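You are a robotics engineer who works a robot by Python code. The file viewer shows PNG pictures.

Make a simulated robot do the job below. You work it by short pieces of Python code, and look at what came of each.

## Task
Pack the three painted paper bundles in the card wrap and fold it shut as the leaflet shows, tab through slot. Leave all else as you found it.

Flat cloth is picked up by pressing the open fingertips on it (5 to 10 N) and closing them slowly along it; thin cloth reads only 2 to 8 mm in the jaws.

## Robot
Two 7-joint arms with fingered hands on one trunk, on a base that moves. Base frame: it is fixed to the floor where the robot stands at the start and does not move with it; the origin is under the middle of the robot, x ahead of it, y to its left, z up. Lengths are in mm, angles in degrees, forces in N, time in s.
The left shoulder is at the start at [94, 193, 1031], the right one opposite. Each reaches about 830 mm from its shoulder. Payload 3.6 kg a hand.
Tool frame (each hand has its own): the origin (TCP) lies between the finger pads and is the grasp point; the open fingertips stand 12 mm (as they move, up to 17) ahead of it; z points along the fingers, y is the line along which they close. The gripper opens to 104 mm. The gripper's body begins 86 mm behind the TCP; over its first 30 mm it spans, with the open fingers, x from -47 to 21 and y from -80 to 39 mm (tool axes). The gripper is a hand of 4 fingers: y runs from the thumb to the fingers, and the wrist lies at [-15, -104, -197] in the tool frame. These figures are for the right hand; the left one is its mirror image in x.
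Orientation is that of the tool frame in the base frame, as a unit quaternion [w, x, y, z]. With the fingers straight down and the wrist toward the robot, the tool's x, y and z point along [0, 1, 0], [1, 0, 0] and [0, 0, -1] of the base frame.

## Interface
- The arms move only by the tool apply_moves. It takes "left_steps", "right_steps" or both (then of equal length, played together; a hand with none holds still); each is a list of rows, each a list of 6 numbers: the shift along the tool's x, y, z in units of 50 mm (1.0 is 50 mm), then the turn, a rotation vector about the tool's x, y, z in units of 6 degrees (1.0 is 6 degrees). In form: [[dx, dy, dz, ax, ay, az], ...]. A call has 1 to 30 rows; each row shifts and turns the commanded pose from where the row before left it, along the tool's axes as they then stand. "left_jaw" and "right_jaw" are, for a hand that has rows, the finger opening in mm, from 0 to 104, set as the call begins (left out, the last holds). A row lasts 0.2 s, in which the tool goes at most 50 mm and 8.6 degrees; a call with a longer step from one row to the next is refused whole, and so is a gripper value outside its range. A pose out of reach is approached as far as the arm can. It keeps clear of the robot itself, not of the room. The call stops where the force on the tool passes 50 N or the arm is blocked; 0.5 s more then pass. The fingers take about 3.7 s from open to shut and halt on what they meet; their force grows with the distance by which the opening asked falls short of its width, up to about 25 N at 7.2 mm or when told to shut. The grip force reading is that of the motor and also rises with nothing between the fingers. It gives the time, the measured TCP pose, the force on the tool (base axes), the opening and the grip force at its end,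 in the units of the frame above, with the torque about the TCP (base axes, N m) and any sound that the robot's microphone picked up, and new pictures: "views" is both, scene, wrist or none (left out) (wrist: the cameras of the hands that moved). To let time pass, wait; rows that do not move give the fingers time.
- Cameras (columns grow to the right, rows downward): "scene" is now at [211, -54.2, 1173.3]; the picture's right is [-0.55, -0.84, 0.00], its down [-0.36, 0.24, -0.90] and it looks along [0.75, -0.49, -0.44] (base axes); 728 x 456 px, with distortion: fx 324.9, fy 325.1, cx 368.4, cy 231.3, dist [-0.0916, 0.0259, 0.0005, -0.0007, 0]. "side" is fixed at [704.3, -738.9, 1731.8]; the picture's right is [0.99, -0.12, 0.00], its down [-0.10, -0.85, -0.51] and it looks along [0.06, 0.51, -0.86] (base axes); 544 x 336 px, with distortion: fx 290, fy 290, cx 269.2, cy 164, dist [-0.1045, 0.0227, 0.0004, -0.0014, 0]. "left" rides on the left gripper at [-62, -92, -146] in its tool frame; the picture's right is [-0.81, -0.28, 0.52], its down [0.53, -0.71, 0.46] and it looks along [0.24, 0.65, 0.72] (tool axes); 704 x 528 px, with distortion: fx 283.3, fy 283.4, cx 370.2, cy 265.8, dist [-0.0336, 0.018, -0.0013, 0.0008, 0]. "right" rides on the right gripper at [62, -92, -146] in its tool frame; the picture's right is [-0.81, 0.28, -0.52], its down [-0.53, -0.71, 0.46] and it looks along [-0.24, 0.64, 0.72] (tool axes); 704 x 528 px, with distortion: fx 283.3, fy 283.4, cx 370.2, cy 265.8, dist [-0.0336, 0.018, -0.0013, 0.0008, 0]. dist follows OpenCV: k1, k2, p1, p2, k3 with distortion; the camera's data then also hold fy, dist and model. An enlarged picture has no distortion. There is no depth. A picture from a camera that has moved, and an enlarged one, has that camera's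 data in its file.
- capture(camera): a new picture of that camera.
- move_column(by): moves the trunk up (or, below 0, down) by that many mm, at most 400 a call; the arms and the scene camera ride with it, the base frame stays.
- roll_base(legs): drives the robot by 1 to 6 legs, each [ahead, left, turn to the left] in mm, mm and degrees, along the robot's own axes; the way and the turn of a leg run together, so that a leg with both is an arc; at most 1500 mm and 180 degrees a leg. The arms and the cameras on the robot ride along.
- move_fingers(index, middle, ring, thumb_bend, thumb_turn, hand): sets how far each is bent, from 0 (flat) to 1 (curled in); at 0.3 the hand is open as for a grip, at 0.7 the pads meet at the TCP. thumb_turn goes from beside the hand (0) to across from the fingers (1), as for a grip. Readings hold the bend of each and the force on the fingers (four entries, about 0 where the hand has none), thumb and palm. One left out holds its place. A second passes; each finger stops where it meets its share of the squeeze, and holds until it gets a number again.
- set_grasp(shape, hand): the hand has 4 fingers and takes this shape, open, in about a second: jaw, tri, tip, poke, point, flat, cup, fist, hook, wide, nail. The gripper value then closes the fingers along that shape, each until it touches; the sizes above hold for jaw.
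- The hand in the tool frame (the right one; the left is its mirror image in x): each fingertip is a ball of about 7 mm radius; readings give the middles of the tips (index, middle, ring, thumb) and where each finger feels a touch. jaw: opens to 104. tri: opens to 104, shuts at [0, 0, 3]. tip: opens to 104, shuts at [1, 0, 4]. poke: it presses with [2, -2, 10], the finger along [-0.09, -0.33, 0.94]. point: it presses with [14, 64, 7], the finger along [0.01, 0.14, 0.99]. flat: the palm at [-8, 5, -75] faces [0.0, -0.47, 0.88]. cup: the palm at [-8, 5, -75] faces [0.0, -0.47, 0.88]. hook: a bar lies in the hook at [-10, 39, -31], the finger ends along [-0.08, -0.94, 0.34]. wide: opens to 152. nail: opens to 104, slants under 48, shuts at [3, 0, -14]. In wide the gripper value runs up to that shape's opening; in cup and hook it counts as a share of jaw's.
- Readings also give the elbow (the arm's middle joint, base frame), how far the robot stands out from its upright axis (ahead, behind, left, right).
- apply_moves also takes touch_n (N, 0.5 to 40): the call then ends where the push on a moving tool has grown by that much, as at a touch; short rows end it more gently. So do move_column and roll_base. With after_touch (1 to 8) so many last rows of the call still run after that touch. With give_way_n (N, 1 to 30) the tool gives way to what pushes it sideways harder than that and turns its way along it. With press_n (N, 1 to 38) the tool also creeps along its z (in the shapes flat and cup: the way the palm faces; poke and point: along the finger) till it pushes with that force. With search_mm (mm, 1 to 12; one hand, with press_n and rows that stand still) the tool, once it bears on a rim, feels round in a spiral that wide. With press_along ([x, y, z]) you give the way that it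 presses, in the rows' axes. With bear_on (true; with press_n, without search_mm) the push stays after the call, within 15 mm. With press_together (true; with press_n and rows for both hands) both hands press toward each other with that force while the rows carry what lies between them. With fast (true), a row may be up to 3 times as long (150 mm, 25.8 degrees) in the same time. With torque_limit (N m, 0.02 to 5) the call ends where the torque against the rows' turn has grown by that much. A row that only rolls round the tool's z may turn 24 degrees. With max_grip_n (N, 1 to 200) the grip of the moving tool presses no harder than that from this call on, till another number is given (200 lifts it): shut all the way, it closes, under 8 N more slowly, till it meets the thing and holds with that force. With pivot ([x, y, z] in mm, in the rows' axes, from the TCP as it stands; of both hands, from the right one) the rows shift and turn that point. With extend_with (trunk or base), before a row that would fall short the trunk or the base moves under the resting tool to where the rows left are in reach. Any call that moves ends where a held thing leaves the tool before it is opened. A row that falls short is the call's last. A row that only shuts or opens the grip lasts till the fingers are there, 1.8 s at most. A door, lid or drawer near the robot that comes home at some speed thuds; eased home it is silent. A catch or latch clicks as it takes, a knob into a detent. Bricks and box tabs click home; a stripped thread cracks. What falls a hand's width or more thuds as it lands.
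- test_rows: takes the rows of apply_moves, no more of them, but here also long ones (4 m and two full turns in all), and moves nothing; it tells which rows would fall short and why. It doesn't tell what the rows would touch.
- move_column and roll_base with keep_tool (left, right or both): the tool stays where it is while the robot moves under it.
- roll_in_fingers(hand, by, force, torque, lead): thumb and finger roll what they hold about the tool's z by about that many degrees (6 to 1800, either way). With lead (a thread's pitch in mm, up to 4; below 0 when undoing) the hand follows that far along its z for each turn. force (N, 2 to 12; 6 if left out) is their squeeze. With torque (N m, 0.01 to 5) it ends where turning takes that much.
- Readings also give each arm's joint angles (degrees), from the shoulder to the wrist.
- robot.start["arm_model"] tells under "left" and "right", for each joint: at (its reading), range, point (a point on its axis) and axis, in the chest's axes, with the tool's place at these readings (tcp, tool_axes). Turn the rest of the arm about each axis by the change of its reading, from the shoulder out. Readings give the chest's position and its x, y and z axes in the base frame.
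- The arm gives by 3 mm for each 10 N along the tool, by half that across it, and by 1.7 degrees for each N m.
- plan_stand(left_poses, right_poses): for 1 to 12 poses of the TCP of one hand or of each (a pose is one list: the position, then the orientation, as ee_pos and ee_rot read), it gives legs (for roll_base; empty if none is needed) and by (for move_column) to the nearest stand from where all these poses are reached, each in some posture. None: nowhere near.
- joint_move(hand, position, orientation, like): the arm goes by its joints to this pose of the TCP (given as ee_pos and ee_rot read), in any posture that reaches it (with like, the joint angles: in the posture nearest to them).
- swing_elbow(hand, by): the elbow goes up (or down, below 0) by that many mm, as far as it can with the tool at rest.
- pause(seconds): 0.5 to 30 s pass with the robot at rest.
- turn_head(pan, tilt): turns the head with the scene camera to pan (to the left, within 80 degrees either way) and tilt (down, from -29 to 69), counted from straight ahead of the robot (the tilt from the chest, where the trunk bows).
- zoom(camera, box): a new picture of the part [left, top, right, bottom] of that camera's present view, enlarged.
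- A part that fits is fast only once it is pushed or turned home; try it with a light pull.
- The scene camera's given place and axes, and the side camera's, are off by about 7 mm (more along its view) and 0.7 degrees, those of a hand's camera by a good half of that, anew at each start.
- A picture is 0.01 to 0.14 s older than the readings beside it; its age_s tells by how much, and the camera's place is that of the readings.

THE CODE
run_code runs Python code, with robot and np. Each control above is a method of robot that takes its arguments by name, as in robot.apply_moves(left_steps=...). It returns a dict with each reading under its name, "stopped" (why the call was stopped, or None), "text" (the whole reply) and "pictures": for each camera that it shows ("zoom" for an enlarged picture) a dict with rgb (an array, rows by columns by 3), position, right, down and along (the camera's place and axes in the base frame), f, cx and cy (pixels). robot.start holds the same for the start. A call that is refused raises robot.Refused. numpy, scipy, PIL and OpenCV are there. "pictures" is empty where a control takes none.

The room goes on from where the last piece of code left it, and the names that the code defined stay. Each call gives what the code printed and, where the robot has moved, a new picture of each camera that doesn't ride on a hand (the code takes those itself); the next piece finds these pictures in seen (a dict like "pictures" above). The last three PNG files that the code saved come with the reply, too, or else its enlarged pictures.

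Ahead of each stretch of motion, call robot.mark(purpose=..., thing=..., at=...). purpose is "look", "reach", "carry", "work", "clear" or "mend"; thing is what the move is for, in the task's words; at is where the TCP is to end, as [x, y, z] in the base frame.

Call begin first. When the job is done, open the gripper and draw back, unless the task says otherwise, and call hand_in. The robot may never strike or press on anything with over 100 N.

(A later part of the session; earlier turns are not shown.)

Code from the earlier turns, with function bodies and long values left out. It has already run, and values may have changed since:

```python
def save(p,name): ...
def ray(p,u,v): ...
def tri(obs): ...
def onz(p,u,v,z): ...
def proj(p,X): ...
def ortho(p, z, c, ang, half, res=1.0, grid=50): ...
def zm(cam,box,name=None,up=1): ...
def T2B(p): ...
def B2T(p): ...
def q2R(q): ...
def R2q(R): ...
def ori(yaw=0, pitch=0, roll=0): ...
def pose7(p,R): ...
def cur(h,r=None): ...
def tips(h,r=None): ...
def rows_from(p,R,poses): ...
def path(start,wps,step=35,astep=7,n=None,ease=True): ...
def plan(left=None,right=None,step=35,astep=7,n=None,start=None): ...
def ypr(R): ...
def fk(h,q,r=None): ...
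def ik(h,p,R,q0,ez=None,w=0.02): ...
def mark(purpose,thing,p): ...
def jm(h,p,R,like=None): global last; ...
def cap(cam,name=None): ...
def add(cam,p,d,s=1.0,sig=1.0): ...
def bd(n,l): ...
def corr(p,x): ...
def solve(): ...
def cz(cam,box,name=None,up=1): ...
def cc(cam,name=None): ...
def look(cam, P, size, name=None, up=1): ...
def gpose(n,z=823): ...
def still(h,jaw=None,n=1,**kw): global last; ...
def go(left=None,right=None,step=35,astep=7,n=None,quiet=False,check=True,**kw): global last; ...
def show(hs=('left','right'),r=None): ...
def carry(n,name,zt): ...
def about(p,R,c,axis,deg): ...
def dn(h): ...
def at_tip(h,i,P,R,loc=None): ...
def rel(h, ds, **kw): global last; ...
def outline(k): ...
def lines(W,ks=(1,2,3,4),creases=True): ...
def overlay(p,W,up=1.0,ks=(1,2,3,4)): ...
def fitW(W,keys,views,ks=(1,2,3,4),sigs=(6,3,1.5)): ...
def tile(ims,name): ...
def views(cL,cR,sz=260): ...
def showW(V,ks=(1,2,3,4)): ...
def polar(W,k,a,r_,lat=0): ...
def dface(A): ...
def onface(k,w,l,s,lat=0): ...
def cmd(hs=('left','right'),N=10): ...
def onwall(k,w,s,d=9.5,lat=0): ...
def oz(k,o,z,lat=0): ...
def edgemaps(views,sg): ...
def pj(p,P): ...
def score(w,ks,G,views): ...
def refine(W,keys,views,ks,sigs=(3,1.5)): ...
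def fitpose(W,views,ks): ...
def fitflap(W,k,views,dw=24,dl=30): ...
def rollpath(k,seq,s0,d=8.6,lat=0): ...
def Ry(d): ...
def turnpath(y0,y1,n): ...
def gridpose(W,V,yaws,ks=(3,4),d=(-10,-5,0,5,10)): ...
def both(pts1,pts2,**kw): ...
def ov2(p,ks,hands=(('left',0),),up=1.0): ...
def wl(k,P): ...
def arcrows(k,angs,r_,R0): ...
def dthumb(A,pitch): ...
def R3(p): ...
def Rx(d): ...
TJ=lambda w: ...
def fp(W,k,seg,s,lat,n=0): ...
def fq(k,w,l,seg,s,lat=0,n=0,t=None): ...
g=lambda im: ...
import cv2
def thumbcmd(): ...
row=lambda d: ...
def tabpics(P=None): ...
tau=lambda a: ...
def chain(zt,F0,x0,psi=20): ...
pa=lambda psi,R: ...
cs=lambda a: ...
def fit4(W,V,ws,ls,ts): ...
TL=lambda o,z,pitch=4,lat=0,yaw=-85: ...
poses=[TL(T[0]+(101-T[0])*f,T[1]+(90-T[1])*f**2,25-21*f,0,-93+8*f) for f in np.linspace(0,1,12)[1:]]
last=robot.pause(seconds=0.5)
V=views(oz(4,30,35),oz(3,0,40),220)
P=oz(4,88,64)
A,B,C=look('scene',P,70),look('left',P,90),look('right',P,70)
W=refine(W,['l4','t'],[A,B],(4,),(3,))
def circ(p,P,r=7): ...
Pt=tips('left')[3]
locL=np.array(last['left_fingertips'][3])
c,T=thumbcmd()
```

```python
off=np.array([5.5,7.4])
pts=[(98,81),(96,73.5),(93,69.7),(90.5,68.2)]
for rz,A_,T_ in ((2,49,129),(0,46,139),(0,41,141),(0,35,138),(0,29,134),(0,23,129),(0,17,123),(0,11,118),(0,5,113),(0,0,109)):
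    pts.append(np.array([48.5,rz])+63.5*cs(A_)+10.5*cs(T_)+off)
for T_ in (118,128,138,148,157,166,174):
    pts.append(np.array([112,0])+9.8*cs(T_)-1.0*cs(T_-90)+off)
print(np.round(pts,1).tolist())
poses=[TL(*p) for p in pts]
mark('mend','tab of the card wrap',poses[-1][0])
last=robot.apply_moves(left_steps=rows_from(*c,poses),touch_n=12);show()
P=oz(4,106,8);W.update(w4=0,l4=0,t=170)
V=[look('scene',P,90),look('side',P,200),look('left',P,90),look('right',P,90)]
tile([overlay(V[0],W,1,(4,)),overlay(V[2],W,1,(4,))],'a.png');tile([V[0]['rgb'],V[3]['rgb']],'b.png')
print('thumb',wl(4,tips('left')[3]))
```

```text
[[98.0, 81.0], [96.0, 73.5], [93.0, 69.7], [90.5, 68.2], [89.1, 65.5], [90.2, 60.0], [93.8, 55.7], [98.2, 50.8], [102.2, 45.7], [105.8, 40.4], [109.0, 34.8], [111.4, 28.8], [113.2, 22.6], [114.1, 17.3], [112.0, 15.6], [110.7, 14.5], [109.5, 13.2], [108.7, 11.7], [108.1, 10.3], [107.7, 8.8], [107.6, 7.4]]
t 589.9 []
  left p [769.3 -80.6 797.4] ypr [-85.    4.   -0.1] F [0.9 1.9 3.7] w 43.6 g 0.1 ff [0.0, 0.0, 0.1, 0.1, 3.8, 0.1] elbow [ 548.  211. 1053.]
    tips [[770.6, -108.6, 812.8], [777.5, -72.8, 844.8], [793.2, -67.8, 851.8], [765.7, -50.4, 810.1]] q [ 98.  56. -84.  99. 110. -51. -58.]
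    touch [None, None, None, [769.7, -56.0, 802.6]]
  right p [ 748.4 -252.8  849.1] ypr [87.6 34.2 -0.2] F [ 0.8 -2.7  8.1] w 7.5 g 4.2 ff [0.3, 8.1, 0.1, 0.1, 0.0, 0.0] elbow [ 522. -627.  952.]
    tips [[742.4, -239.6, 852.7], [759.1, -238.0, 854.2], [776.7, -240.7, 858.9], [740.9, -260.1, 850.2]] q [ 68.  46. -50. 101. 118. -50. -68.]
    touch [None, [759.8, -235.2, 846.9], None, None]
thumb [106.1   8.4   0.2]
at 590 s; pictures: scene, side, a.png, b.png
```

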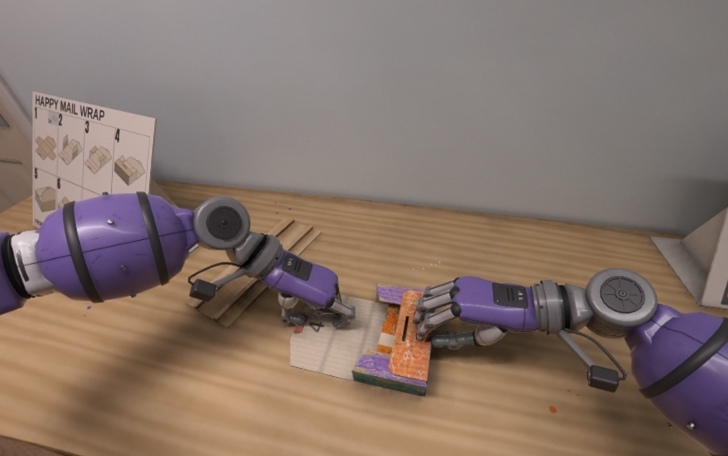

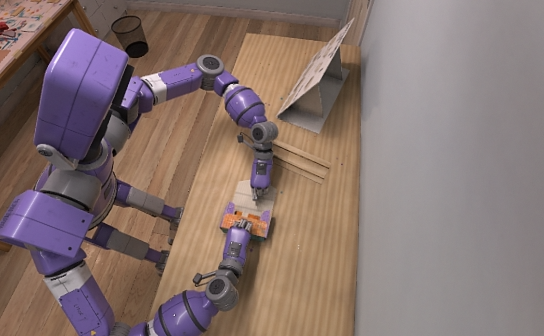

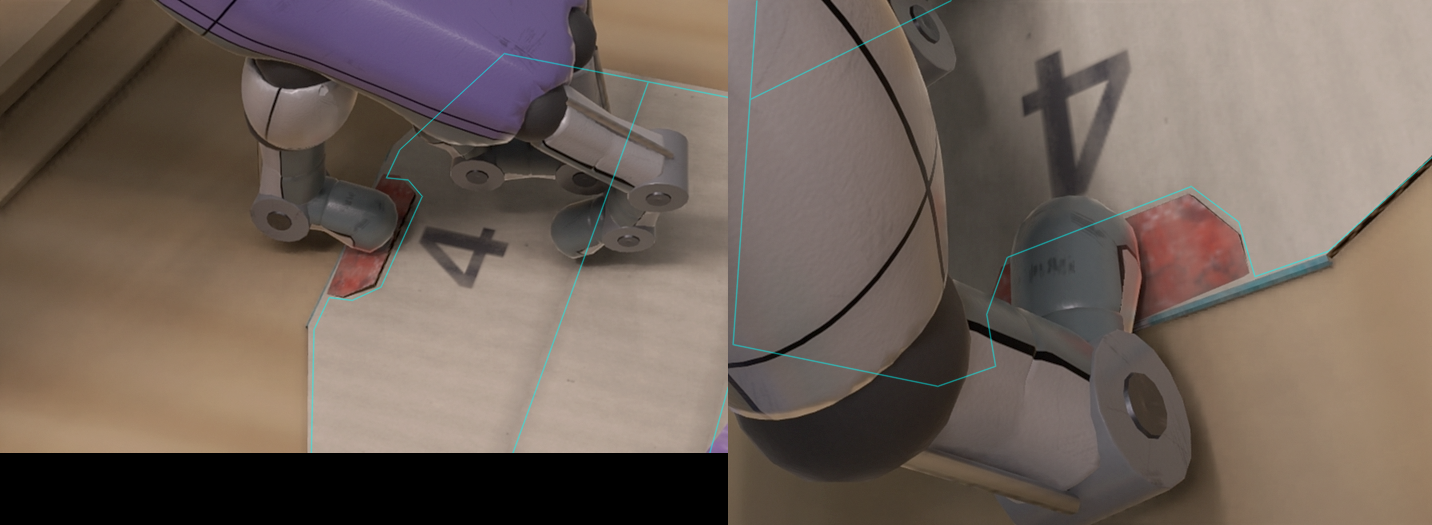

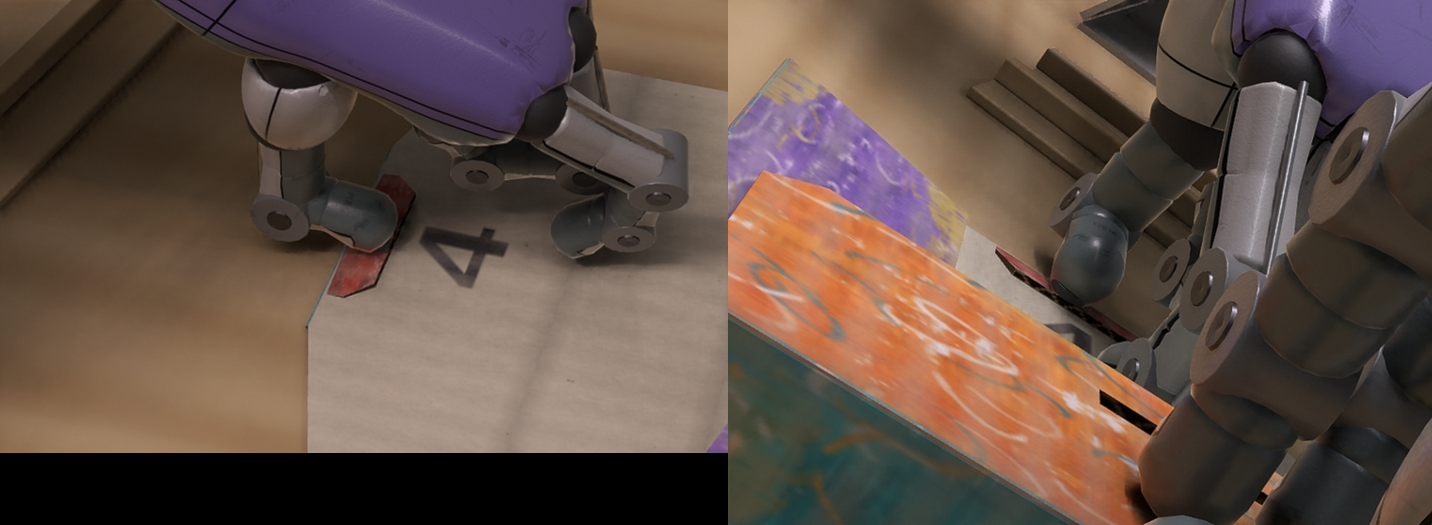

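```python
last=robot.pause(seconds=3)
c,T=thumbcmd()
poses=[TL(*p) for p in ((109,12.5,4),(112.5,16,5),(118,18,7),(124,23,8),(125,31,8))]
mark('mend','flap 4 of the card wrap',poses[-1][0])
last=robot.apply_moves(left_steps=rows_from(*c,poses));show()
V=views(oz(4,90,25),oz(4,100,30),160)
W.update(t=88)
W=fit4(W,V,(0,3,6),range(5,40,3),range(60,110,5))
W=refine(W,['u','v','yaw','w4','l4'],V[:3],(1,2,3,4),(3,))
showW(V)
P=fp(W,4,2,5,0)
A,B,C=look('scene',P,70),look('left',P,80),look('right',P,70)
W=refine(W,['l4','t'],[A,B],(4,),(3,));Pt=tips('left')[3]
tile([circ(A,Pt),circ(B,Pt)],'b.png');tile([circ(C,Pt)],'c.png')
print(W,'crease',wl(4,fp(W,4,2,0,0)),'thumb',wl(4,Pt))
```

```text
t 594.3 []
  left p [771.3 -64.6 822.1] ypr [-85.1   7.7  -0. ] F [ 0.1 -0.1  0. ] w 42.6 g 0.0 ff [0.0, 0.0, 0.0, 0.0, 0.0, 0.0] elbow [ 537.  221. 1062.]
    tips [[772.5, -91.6, 839.3], [779.2, -53.8, 869.0], [794.9, -48.4, 875.7], [767.8, -32.9, 832.1]] q [ 98.  60. -82.  98. 117. -53. -63.]
  right p [ 748.5 -253.2  848.9] ypr [87.7 34.4 -0.2] F [ 0.3 -3.7  8.3] w 8.0 g 4.5 ff [0.2, 8.2, 0.0, 0.0, 0.0, 0.0] elbow [ 525. -626.  952.]
    tips [[742.9, -238.2, 854.0], [759.9, -237.1, 855.9], [776.8, -241.0, 858.7], [741.0, -260.5, 850.0]] q [ 68.  45. -50. 101. 118. -50. -69.]
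    touch [None, [759.0, -234.8, 847.4], None, None]
{'u': 756.8, 'v': -205.5, 'yaw': 86.4, 'w1': 83.4, 'l1': 92.9, 'w2': 82.8, 'l2': 91.3, 'w3': 93.4, 'l3': 88.6, 'w4': 4.7, 'l4': 20.0, 't': 86.4, 'b': 0}
{'u': 756.8, 'v': -205.5, 'yaw': 86.4, 'w1': 83.4, 'l1': 92.9, 'w2': 82.8, 'l2': 91.3, 'w3': 93.4, 'l3': 88.6, 'w4': 4.7, 'l4': 19.9, 't': 86.4, 'b': 0} crease [106.1  30.4  -0. ] thumb [123.   30.4  -0.1]
at 594 s; pictures: scene, side, a.png, b.png, c.png
```

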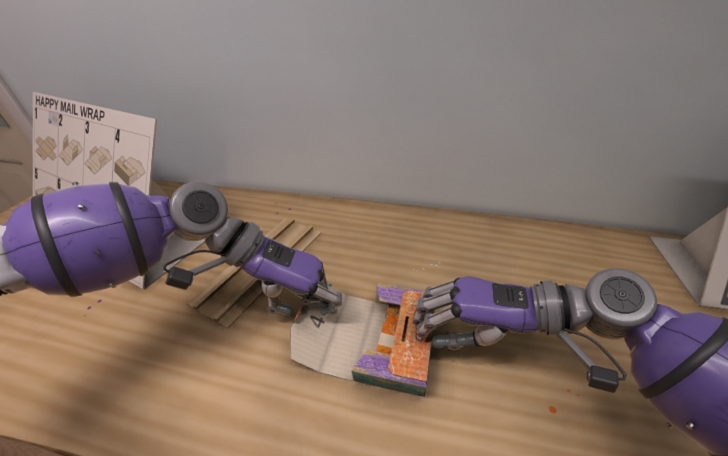

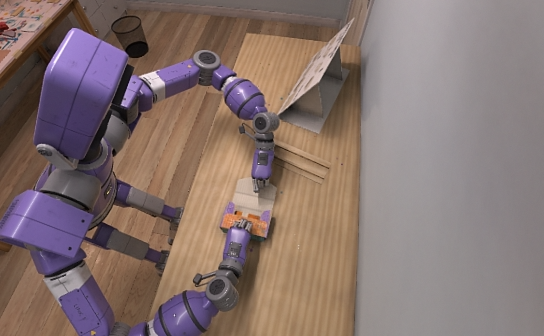

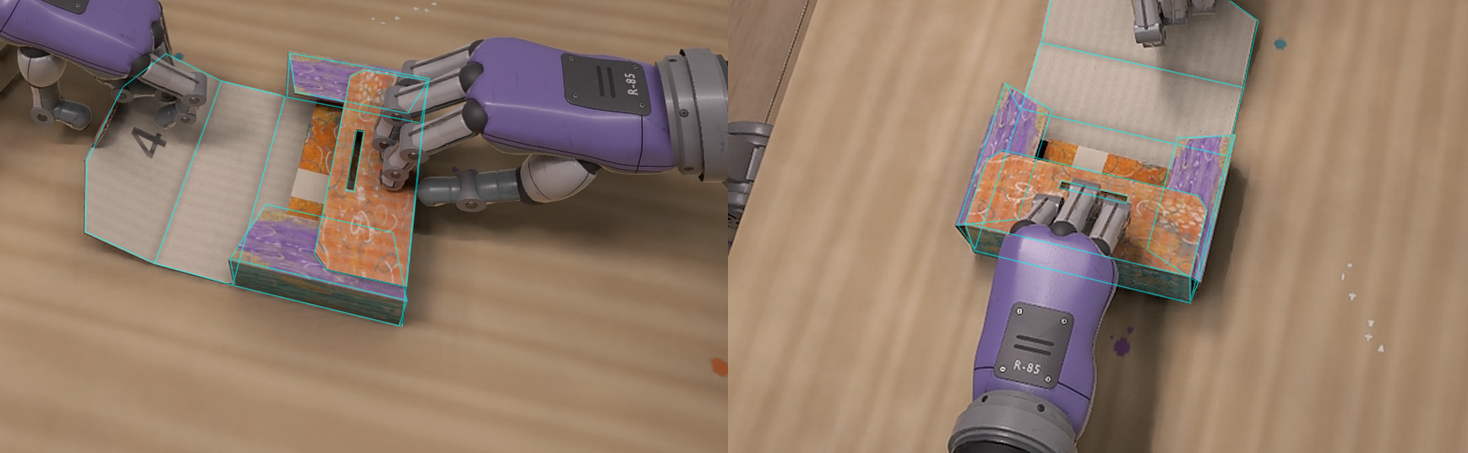

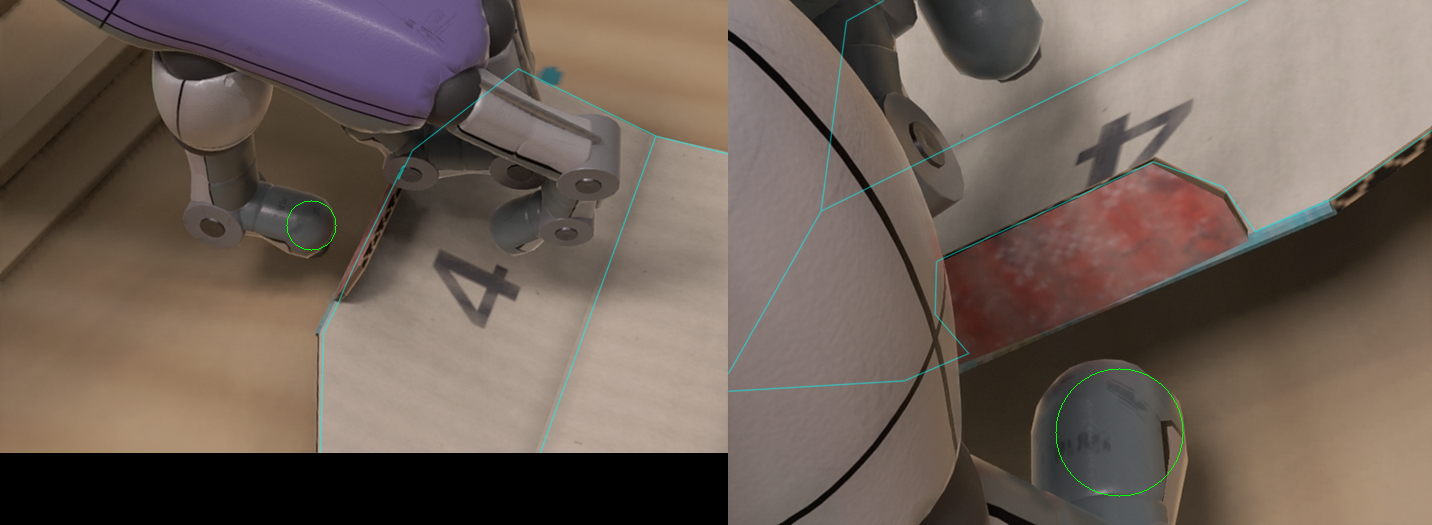

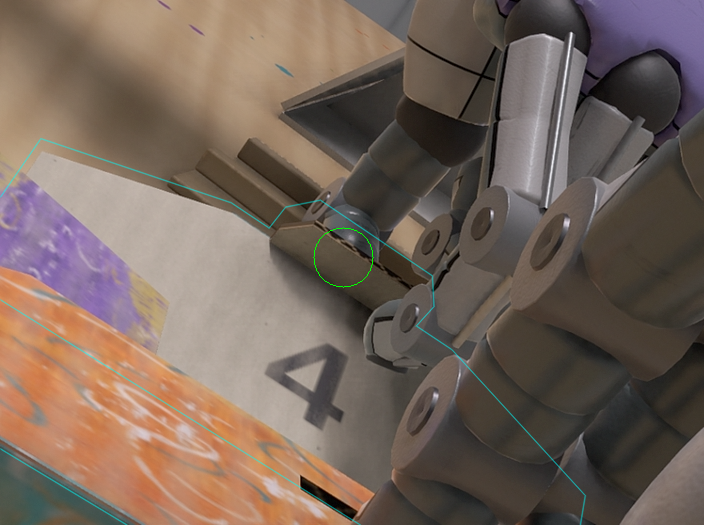

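```python
locL=np.array(last['left_fingertips'][3]);print(locL)
c,T=thumbcmd();print(T)
pts=[(118,31.4,5),(114,31.5,4)]
for w,A_ in ((4,26),(6,32),(9,40),(13,50),(19,60),(26,70),(32,80),(35,90)):
    K=48.5*cs(w)+63.5*cs(A_);pts.append((*(K+[6.5,2.7]),4))
for w,A_,s,p in ((33,99,59,6),(28,108,58,9),(22,116,57,12),(16,123,55,15),(11,130,52,17),(7,137,50,19),(4,144,48,21)):
    N=48.5*cs(w)+s*cs(A_)+0.2*cs(A_-90);pts.append((*(N+9.2*cs(56-p)),p))
print(np.round(pts,1).tolist())
poses=[TL(*p) for p in pts]
rows=rows_from(*c,poses)
assert 'every row is in reach' in robot.test_rows(left_steps=rows)['text']
mark('mend','flap 4 of the card wrap',poses[-1][0])
last=robot.apply_moves(left_steps=rows);show()
W.update(w4=6,l4=138)
V=views(oz(4,20,30),oz(4,10,40),200)
W=fitflap(W,4,V[:3],12,15)
showW(V);print([wl(4,t) for t in tips('left')])
```

```text
[ -0.8 -30.3 -14.2]
[124.6  30.7  -0.4]
[[118.0, 31.4, 5.0], [114.0, 31.5, 4.0], [112.0, 33.9, 4.0], [108.6, 41.4, 4.0], [103.0, 51.1, 4.0], [94.6, 62.3, 4.0], [84.1, 73.5, 4.0], [71.8, 83.6, 4.0], [58.7, 90.9, 4.0], [46.2, 94.0, 4.0], [37.6, 91.8, 6.0], [31.4, 84.7, 9.0], [26.8, 75.9, 12.0], [23.8, 65.6, 15.0], [21.5, 55.0, 17.0], [19.1, 45.7, 19.0], [17.2, 37.0, 21.0]]
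t 598.2 []
  left p [ 765.6 -172.3  835.4] ypr [-84.6  20.8  -0. ] F [-0.1  0.4 -0.1] w 42.6 g 0.1 ff [0.1, 0.1, 0.1, 0.1, 0.1, 0.1] elbow [ 557.  195. 1030.]
    tips [[766.6, -194.6, 858.2], [772.5, -151.0, 878.8], [788.0, -144.1, 884.4], [761.7, -139.1, 837.9]] q [ 92.  52. -79. 102. 119. -41. -61.]
  right p [ 749.3 -252.8  848. ] ypr [87.4 34.4  0. ] F [ 3.3 -2.7  9.9] w 8.2 g 4.8 ff [6.6, 2.7, 0.0, 0.0, 0.0, 0.1] elbow [ 525. -625.  950.]
    tips [[743.0, -237.2, 852.1], [760.3, -234.9, 854.9], [777.7, -240.7, 857.7], [741.8, -260.1, 849.1]] q [ 68.  45. -50. 101. 118. -50. -68.]
    touch [[739.4, -232.3, 847.5], [760.9, -232.1, 846.2], None, None]
{'u': 756.8, 'v': -205.5, 'yaw': 86.4, 'w1': 83.4, 'l1': 92.9, 'w2': 82.8, 'l2': 91.3, 'w3': 93.4, 'l3': 88.6, 'w4': 2.6, 'l4': 153.5, 't': 86.4, 'b': 0}
[array([-38.5,  56.5,  -9.1]), array([  5.3,  77.1, -12.2]), array([ 13.2,  82.7, -27.3]), array([16.6, 36.2, -0.7])]
at 598 s; pictures: scene, side, a.png, b.png
```

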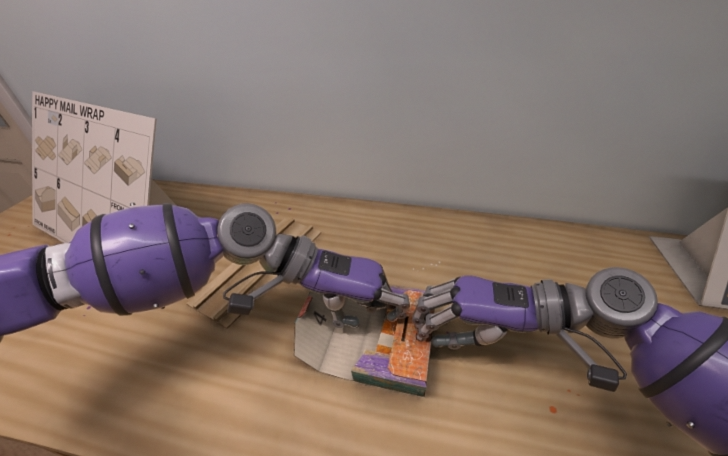

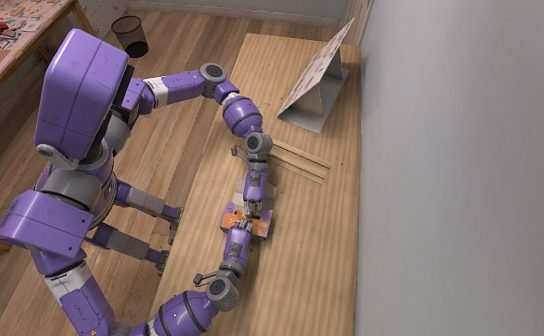

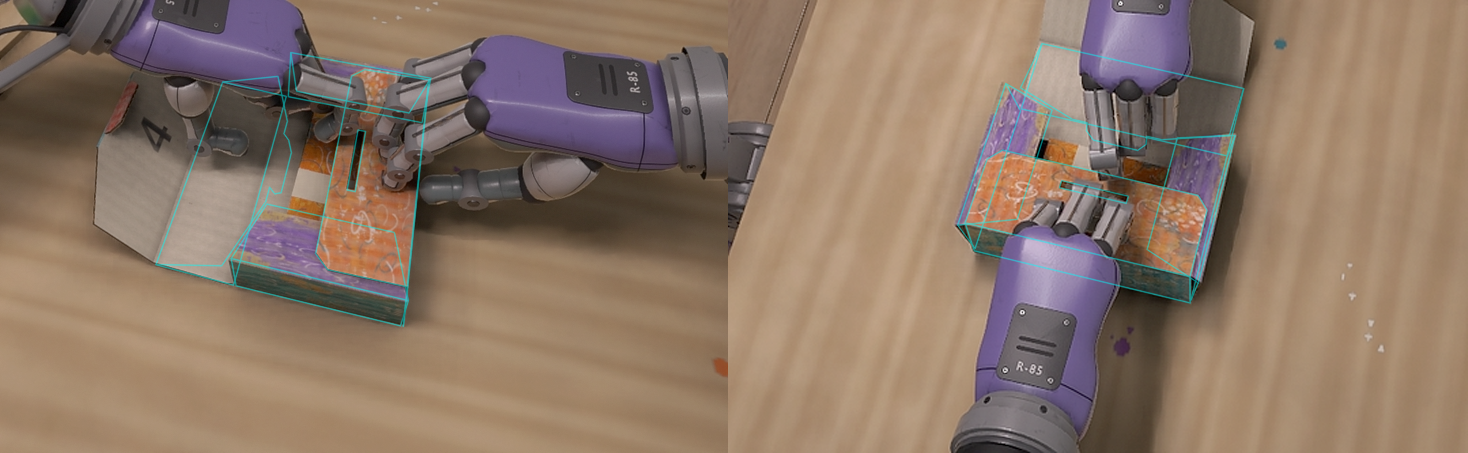

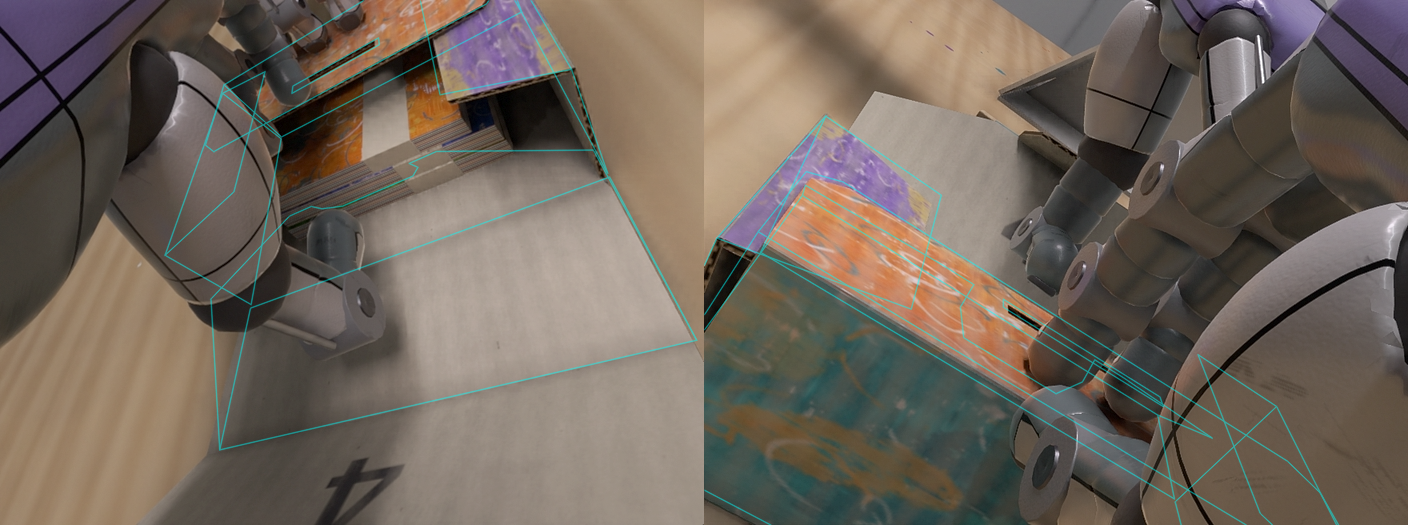

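```python
c,T=thumbcmd()
pts=[(22,50,21),(30,66,22),(42,82,23),(60,94,25),(82,99,27),(104,99,29),(124,96,30),(136,92,30)]
poses=[TL(o,z,p,0,y) for (o,z,p),y in zip(pts,np.linspace(-86,-93.6,8))]
mark('mend','flap 4 of the card wrap',poses[-1][0])
last=robot.apply_moves(left_steps=rows_from(*c,poses));show()
last=robot.set_grasp(shape='jaw',hand='left');print(last['left_fingertips'],last['left_bend'])
last=robot.move_fingers(thumb_bend=0.62,hand='left');print(last['left_fingertips'],last['left_bend'])
last=robot.pause(seconds=0.6);print(last['left_fingertips'],last['left_bend']);show()
```

```text
t 600.2 []
  left p [766.8 -53.6 897. ] ypr [-93.4  30.1   0.2] F [-0.7  0.3 -0.3] w 42.6 g 0.0 ff [0.1, 0.1, 0.0, 0.1, 0.1, 0.1] elbow [ 520.  227. 1043.]
    tips [[764.5, -71.9, 923.1], [776.9, -26.9, 936.5], [793.4, -21.6, 941.3], [767.9, -20.3, 894.1]] q [ 88.  61. -65.  89. 142. -69. -86.]
  right p [ 750.4 -251.8  848.9] ypr [87.4 34.4  0.2] F [ 1.4 -0.8  8.4] w 7.5 g 3.8 ff [8.7, 0.0, 0.0, 0.0, 0.0, 0.0] elbow [ 525. -625.  950.]
    tips [[744.8, -236.8, 853.4], [763.2, -232.6, 855.6], [778.8, -239.7, 858.6], [742.9, -259.1, 850.0]] q [ 68.  45. -50. 101. 118. -50. -68.]
    touch [[743.0, -232.5, 847.4], None, None, None]
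[[-4.8, 55.6, 3.2], [11.0, 51.8, 3.1], [27.8, 54.1, 0.7], [-1.1, -57.7, 1.7]] [0.32, 0.36, 0.34, 0.35, 0.98]
[[-5.9, 58.9, 3.1], [11.6, 59.4, 4.2], [28.4, 60.6, -0.3], [-6.0, -18.9, 2.9]] [0.3, 0.3, 0.3, 0.51, 0.97]
[[-5.9, 58.9, 3.1], [11.6, 59.4, 4.2], [28.4, 60.6, -0.3], [-6.0, -18.9, 2.9]] [0.3, 0.3, 0.3, 0.49, 0.97]
t 603.1 []
  left p [766.4 -54.  896.7] ypr [-93.5  29.9   0.1] F [0.1 0.  0.1] w 63.1 g 0.2 ff [0.1, 0.0, 0.0, 0.1, 0.1, 0.0] elbow [ 522.  228. 1046.]
    tips [[757.3, -106.2, 923.4], [774.7, -108.2, 922.7], [791.6, -108.0, 927.2], [761.3, -38.7, 884.8]] q [ 88.  61. -65.  89. 142. -69. -86.]
  right p [ 750.2 -251.8  848.9] ypr [87.5 34.4  0.1] F [ 2.2 -0.7  8.7] w 7.8 g 4.0 ff [8.7, 0.1, 0.0, 0.0, 0.0, 0.0] elbow [ 525. -625.  950.]
    tips [[744.5, -236.8, 853.4], [762.9, -232.5, 855.6], [778.5, -239.6, 858.6], [742.7, -259.1, 850.0]] q [ 68.  45. -50. 101. 118. -50. -68.]
    touch [[741.8, -233.0, 847.4], None, None, None]
at 603 s; pictures: scene, side
```

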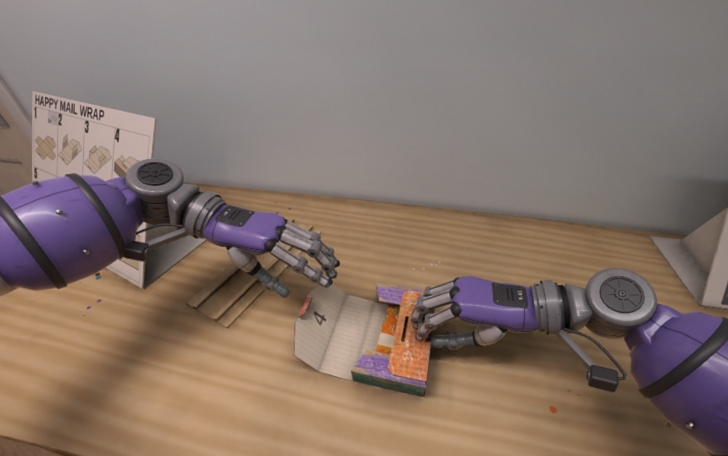

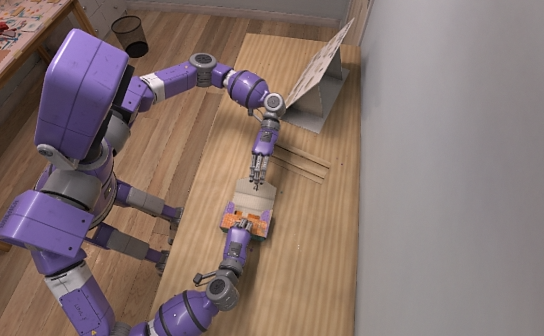

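```python
last=robot.move_fingers(index=0.15,middle=0.15,ring=0.15,hand='left');print(last['left_fingertips'],last['left_bend'])
V=views(oz(4,80,30),oz(4,90,40),180)
W=fit4(W,V,(0,3,6,9),range(20,56,3),range(70,115,5))
W=refine(W,['u','v','yaw','w4','l4'],V[:3],(1,2,3,4),(3,))
showW(V);print('crease',wl(4,fp(W,4,2,0,0)))
print([j['range'] for j in robot.start['arm_model']['left']['joints']] if 'joints' in robot.start['arm_model']['left'] else robot.start['arm_model']['left'])
RA=cz('scene',[160,200,320,320]);RB=cz('side',[225,115,345,195]);RC=look('right',np.array([760,80,815.]),200)
tile([RA['rgb'],RC['rgb']],'c.png')
```

```text
[[-8.1, 73.0, -3.9], [12.0, 85.1, -3.7], [30.4, 79.7, -9.7], [-6.0, -18.9, 2.9]] [0.19, 0.15, 0.15, 0.47, 0.97]
{'u': 756.3, 'v': -204.7, 'yaw': 86.4, 'w1': 83.4, 'l1': 92.9, 'w2': 82.8, 'l2': 91.3, 'w3': 93.4, 'l3': 88.6, 'w4': 2.7, 'l4': 38.7, 't': 87.5, 'b': 0}
crease [96.1 44.3 -0. ]
{'at': [132.18, 3.72, -66.28, 103.51, 61.7, -115.17, 86.78], 'range': [[-66.0, 170.0], [-23.0, 147.0], [-147.0, 147.0], [2.0, 144.0], [-164.0, 164.0], [-115.0, 115.0], [-172.0, 172.0]], 'point': [[20.0, 124.6, 0.0], [20.0, 192.6, 0.0], [89.2, 198.7, 62.7], [244.1, 186.2, 218.9], [227.4, 98.6, 256.1], [150.5, -78.4, 289.8], [203.2, -78.4, 274.0]], 'axis': [[0.0, -1.0, 0.0], [-0.6715, 0.0, 0.741], [-0.7395, -0.0649, -0.6701], [0.6341, -0.4014, -0.6609], [0.3926, 0.9035, -0.1721], [-0.286, -0.0579, -0.9565], [-0.9581, 0.0002, 0.2865]], 'slides': [False, False, False, False, False, False, False], 'tcp': [351.5, -93.5, 192.8], 'tool_axes': [[-0.0003, 1.0, -0.0017], [0.8054, 0.0013, 0.5927], [0.5927, -0.0011, -0.8054]]}
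at 604 s; pictures: scene, side, a.png, b.png, c.png
```

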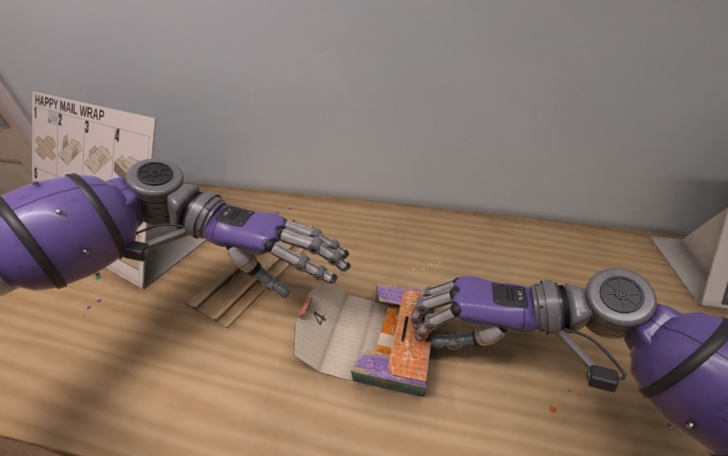

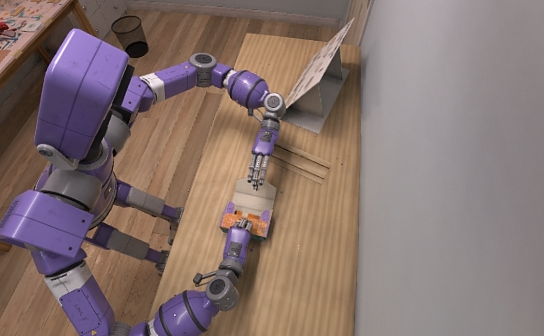

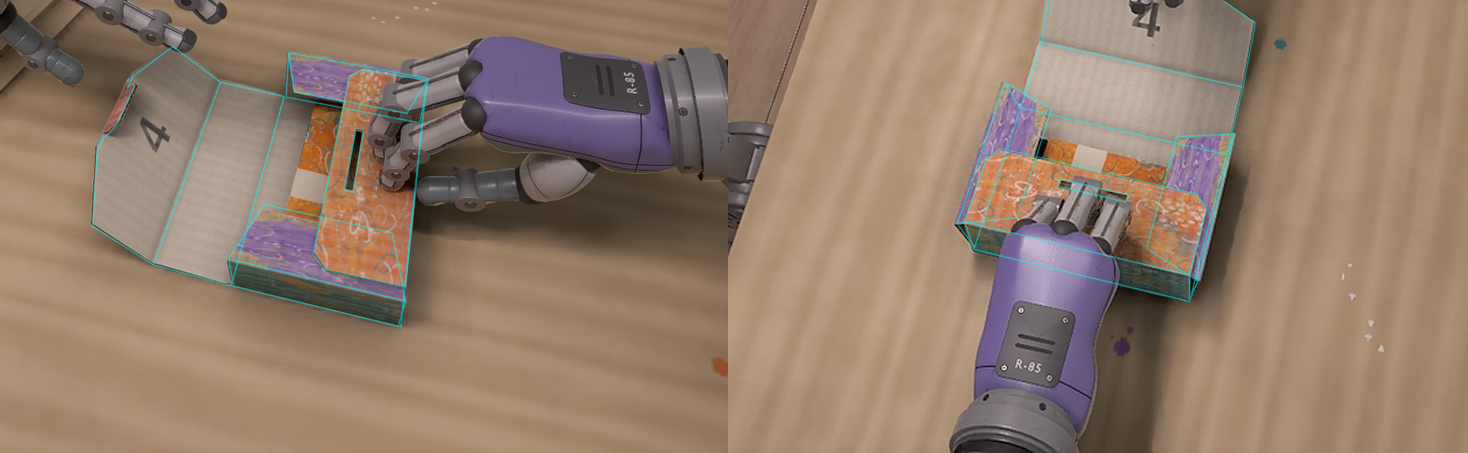

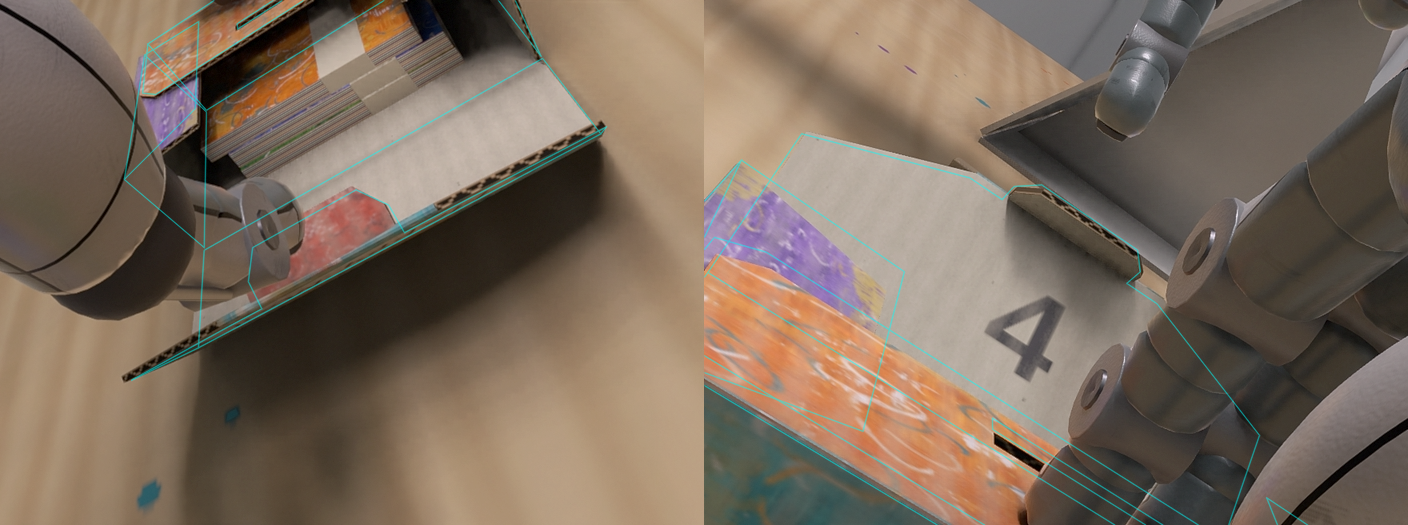

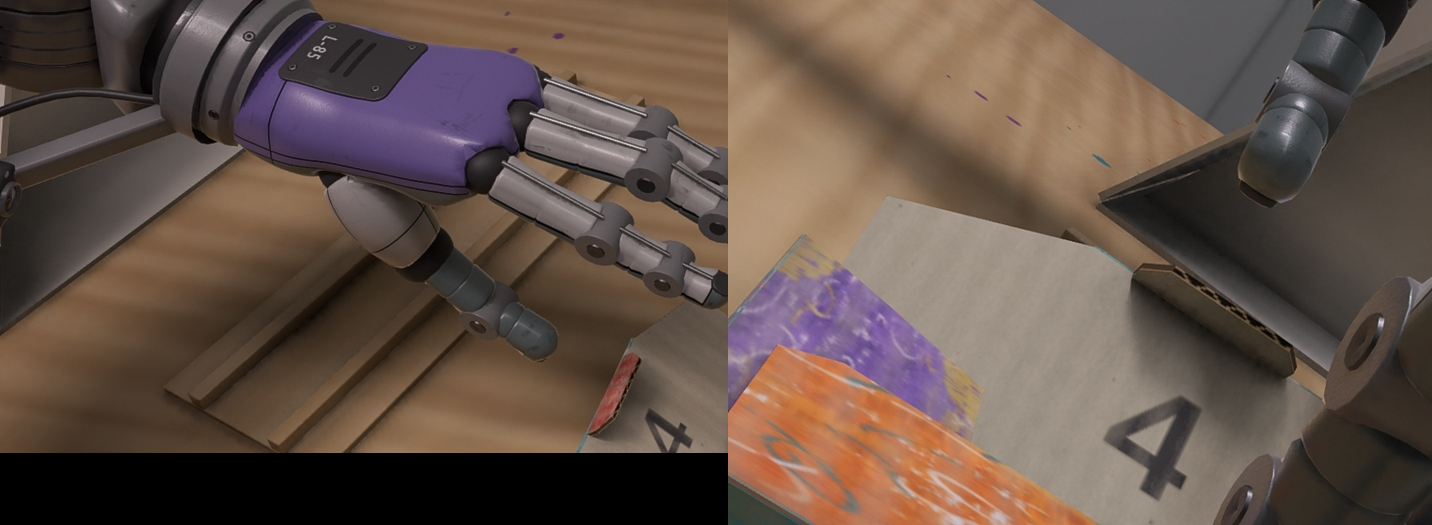

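```python
locL=np.array(last['left_fingertips'][3])
TL=lambda o,z,pitch=45,lat=7,yaw=-93.6: at_tip('left',3,oz(4,o,z,lat),ori(yaw,pitch),locL)
c,T=thumbcmd();print(T)
pts=[(117,70,33),(116,55,36),(112,42,39),(104,34,41),(96,31.5,42)]
sup=lambda A_,p: max(7.0,9.2*np.cos(np.radians((A_-90)-(109-p))))+0.6
for w,A_,s,p in ((5,47,53,42),(11,57,52,42),(18,68,50.5,42),(26,80,49,42),(34,92,47.5,43),(41,104,46,44),(41,113,44,45),(36,121,43,45),(28,128,42,45),(19,134,41,45),(10,139,40,45),(3,144,39,45)):
    pts.append((*(48.5*cs(w)+s*cs(A_)+sup(A_,p)*cs(A_-90)),p))
print(np.round(pts,1).tolist())
poses=[TL(*p) for p in pts]
rows=rows_from(*c,poses)
t=robot.test_rows(left_steps=rows)['text'];assert 'every row is in reach' in t,t
mark('work','flap 4 of the card wrap',poses[-1][0])
last=robot.apply_moves(left_steps=rows);show()
W.update(w4=5,l4=138)
V=views(oz(4,20,30),oz(4,10,40),200)
W=fitflap(W,4,V[:3],9,12)
showW(V);print([wl(4,t) for t in tips('left')],last['left_fingertips'])
```

```text
[116.5  82.4   5.2]
[[117.0, 70.0, 33.0], [116.0, 55.0, 36.0], [112.0, 42.0, 39.0], [104.0, 34.0, 41.0], [96.0, 31.5, 42.0], [90.0, 37.8, 42.0], [82.3, 48.7, 42.0], [72.1, 59.0, 42.0], [59.6, 68.2, 42.0], [46.1, 74.9, 43.0], [32.8, 78.3, 44.0], [26.4, 75.3, 45.0], [24.2, 69.6, 45.0], [24.0, 61.3, 45.0], [24.0, 51.7, 45.0], [23.8, 41.8, 45.0], [22.6, 33.3, 45.0]]
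t 608.2 []
  left p [ 758.5 -142.2  851.1] ypr [-93.5  45.2  -0.2] F [0.4 1.2 2.6] w 81.4 g 1.4 ff [0.1, 0.0, 0.1, 0.0, 1.6, 0.0] elbow [528. 179. 966.]
    tips [[747.0, -192.6, 912.2], [767.0, -200.2, 914.0], [785.9, -193.4, 914.4], [757.6, -129.4, 838.8]] q [ 70.  48. -53.  85. 144. -65. -94.]
    touch [None, None, None, [752.2, -135.0, 832.1]]
  right p [ 750.1 -251.8  849.2] ypr [87.5 34.4  0.1] F [ 2.5 -1.   9.2] w 7.8 g 4.5 ff [9.1, 0.1, 0.0, 0.0, 0.0, 0.0] elbow [ 525. -625.  950.]
    tips [[744.4, -236.8, 853.7], [762.8, -232.6, 855.9], [778.5, -239.7, 858.9], [742.6, -259.1, 850.3]] q [ 68.  45. -50. 101. 118. -50. -68.]
    touch [[742.1, -232.1, 848.2], None, None, None]
{'u': 756.3, 'v': -204.7, 'yaw': 86.4, 'w1': 83.4, 'l1': 92.9, 'w2': 82.8, 'l2': 91.3, 'w3': 93.4, 'l3': 88.6, 'w4': 3.6, 'l4': 134.1, 't': 87.5, 'b': 0}
[array([-38.6, 110.5,  10.1]), array([-44.9, 112.3, -10.4]), array([-36.8, 112.7, -28.8]), array([25.2, 37.1,  3.4])] [[-8.5, 79.3, -6.8], [12.0, 85.1, -3.7], [30.4, 79.7, -9.7], [-1.7, -17.7, -0.3]]
at 608 s; pictures: scene, side, a.png, b.png
```

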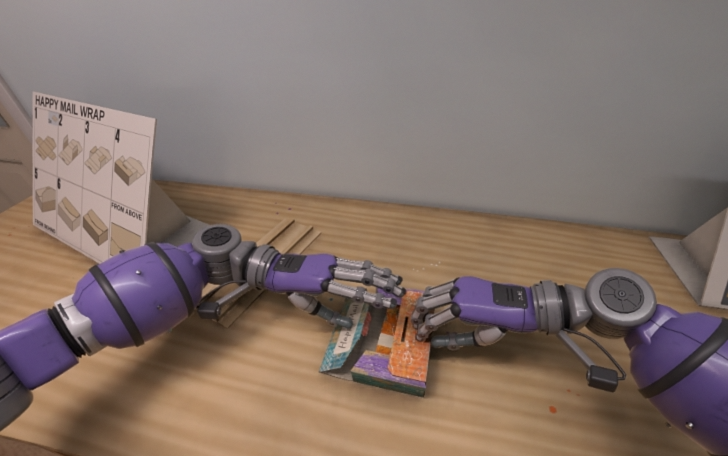

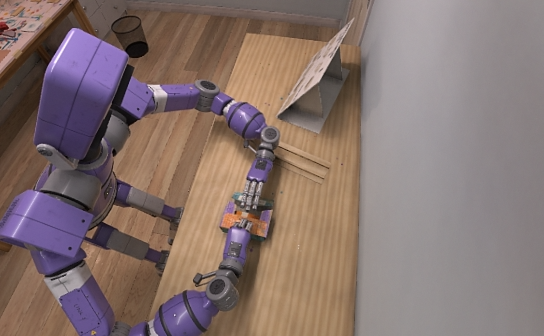

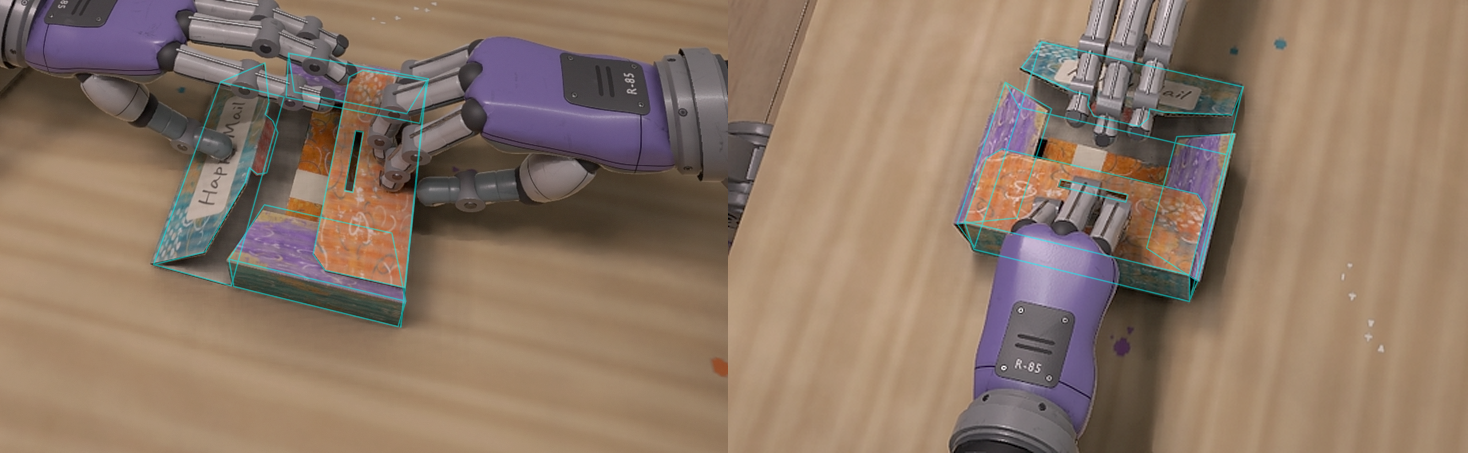

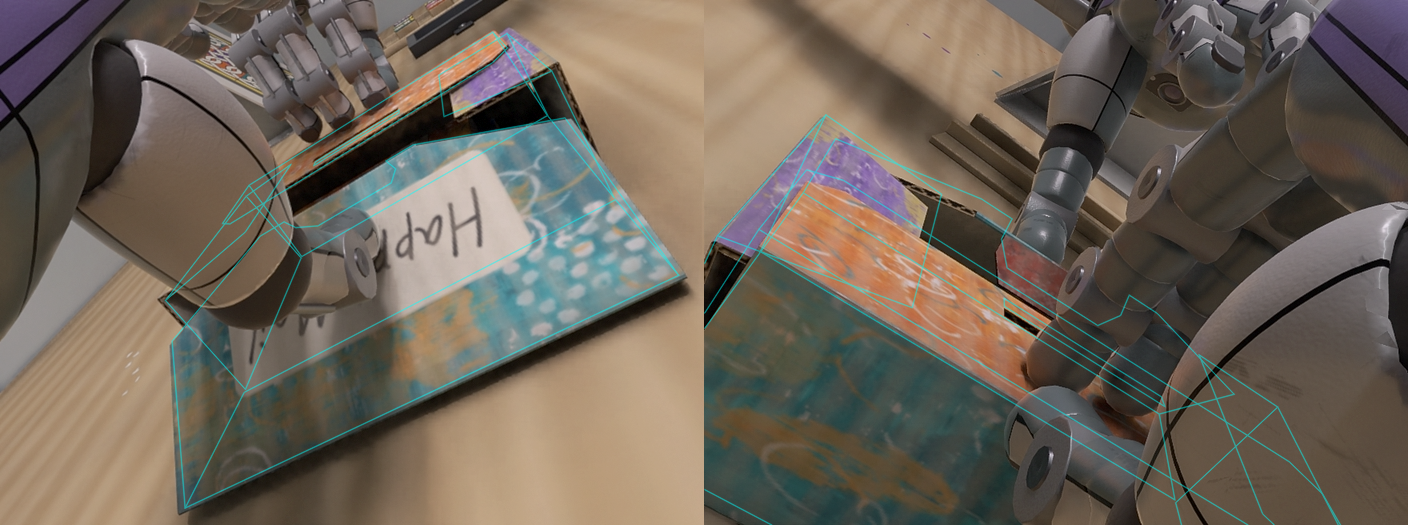

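```python
c,T=thumbcmd()
pts=[(27,41,45),(35,48,45),(46,51,44),(58,48,43),(65,38,42),(65,26,42),(63,18,42)]
poses=[TL(*p) for p in pts]
mark('reach','flap 4 of the card wrap',poses[-1][0])
last=robot.apply_moves(left_steps=rows_from(*c,poses));show()
V=views(oz(4,40,30),oz(4,30,50),200)
W=fit4(W,V,range(4,28,3),range(60,95,3),range(70,115,5))
W=refine(W,['u','v','yaw','w4','l4'],V[:3],(1,2,3,4),(3,))
showW(V);print('corner',wl(4,fp(W,4,1,0,0)),[wl(4,t) for t in tips('left')],last['left_fingertips'])
P=fp(W,4,1,0,0);Pt=tips('left')[3]
tile([circ(look('scene',fp(W,4,1,0,35),110),Pt),circ(look('left',P,80),Pt)],'c.png')
locL=np.array(last['left_fingertips'][3]);c,T=thumbcmd();print('cmd',T)
```

```text
t 610.0 []
  left p [ 760.7 -102.6  834.3] ypr [-93.6  42.1   0. ] F [-0.6 -0.1 -0.4] w 81.7 g 0.1 ff [0.1, 0.1, 0.0, 0.0, 0.0, 0.0] elbow [519. 192. 971.]
    tips [[748.8, -156.2, 892.5], [768.8, -163.9, 894.1], [787.7, -157.1, 895.0], [758.7, -88.2, 822.4]] q [ 70.  50. -53.  81. 143. -69. -96.]
  right p [ 750.  -251.8  849.1] ypr [87.5 34.4  0.1] F [ 1.5 -0.5  9.3] w 7.8 g 4.8 ff [9.1, 0.0, 0.0, 0.0, 0.0, 0.0] elbow [ 524. -623.  952.]
    tips [[744.3, -236.9, 853.6], [762.7, -232.6, 855.8], [778.4, -239.7, 858.8], [742.5, -259.2, 850.2]] q [ 68.  45. -50. 101. 118. -50. -68.]
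    touch [[740.4, -231.7, 847.1], None, None, None]
{'u': 755.2, 'v': -205.0, 'yaw': 86.0, 'w1': 83.4, 'l1': 92.9, 'w2': 82.8, 'l2': 91.3, 'w3': 93.4, 'l3': 88.6, 'w4': 5.8, 'l4': 64.7, 't': 110.6, 'b': 0}
corner [48.3  4.9 -0. ] [array([-1.8, 90.8,  9.8]), array([ -8.1,  92.4, -10.7]), array([  0.1,  93.3, -29.1]), array([66.8, 20.7,  4.6])] [[-8.5, 79.3, -6.8], [12.0, 85.1, -3.7], [30.4, 79.7, -9.7], [-2.9, -18.6, -0.8]]
cmd [65.4 21.1  3.7]
at 610 s; pictures: scene, side, a.png, b.png, c.png
```

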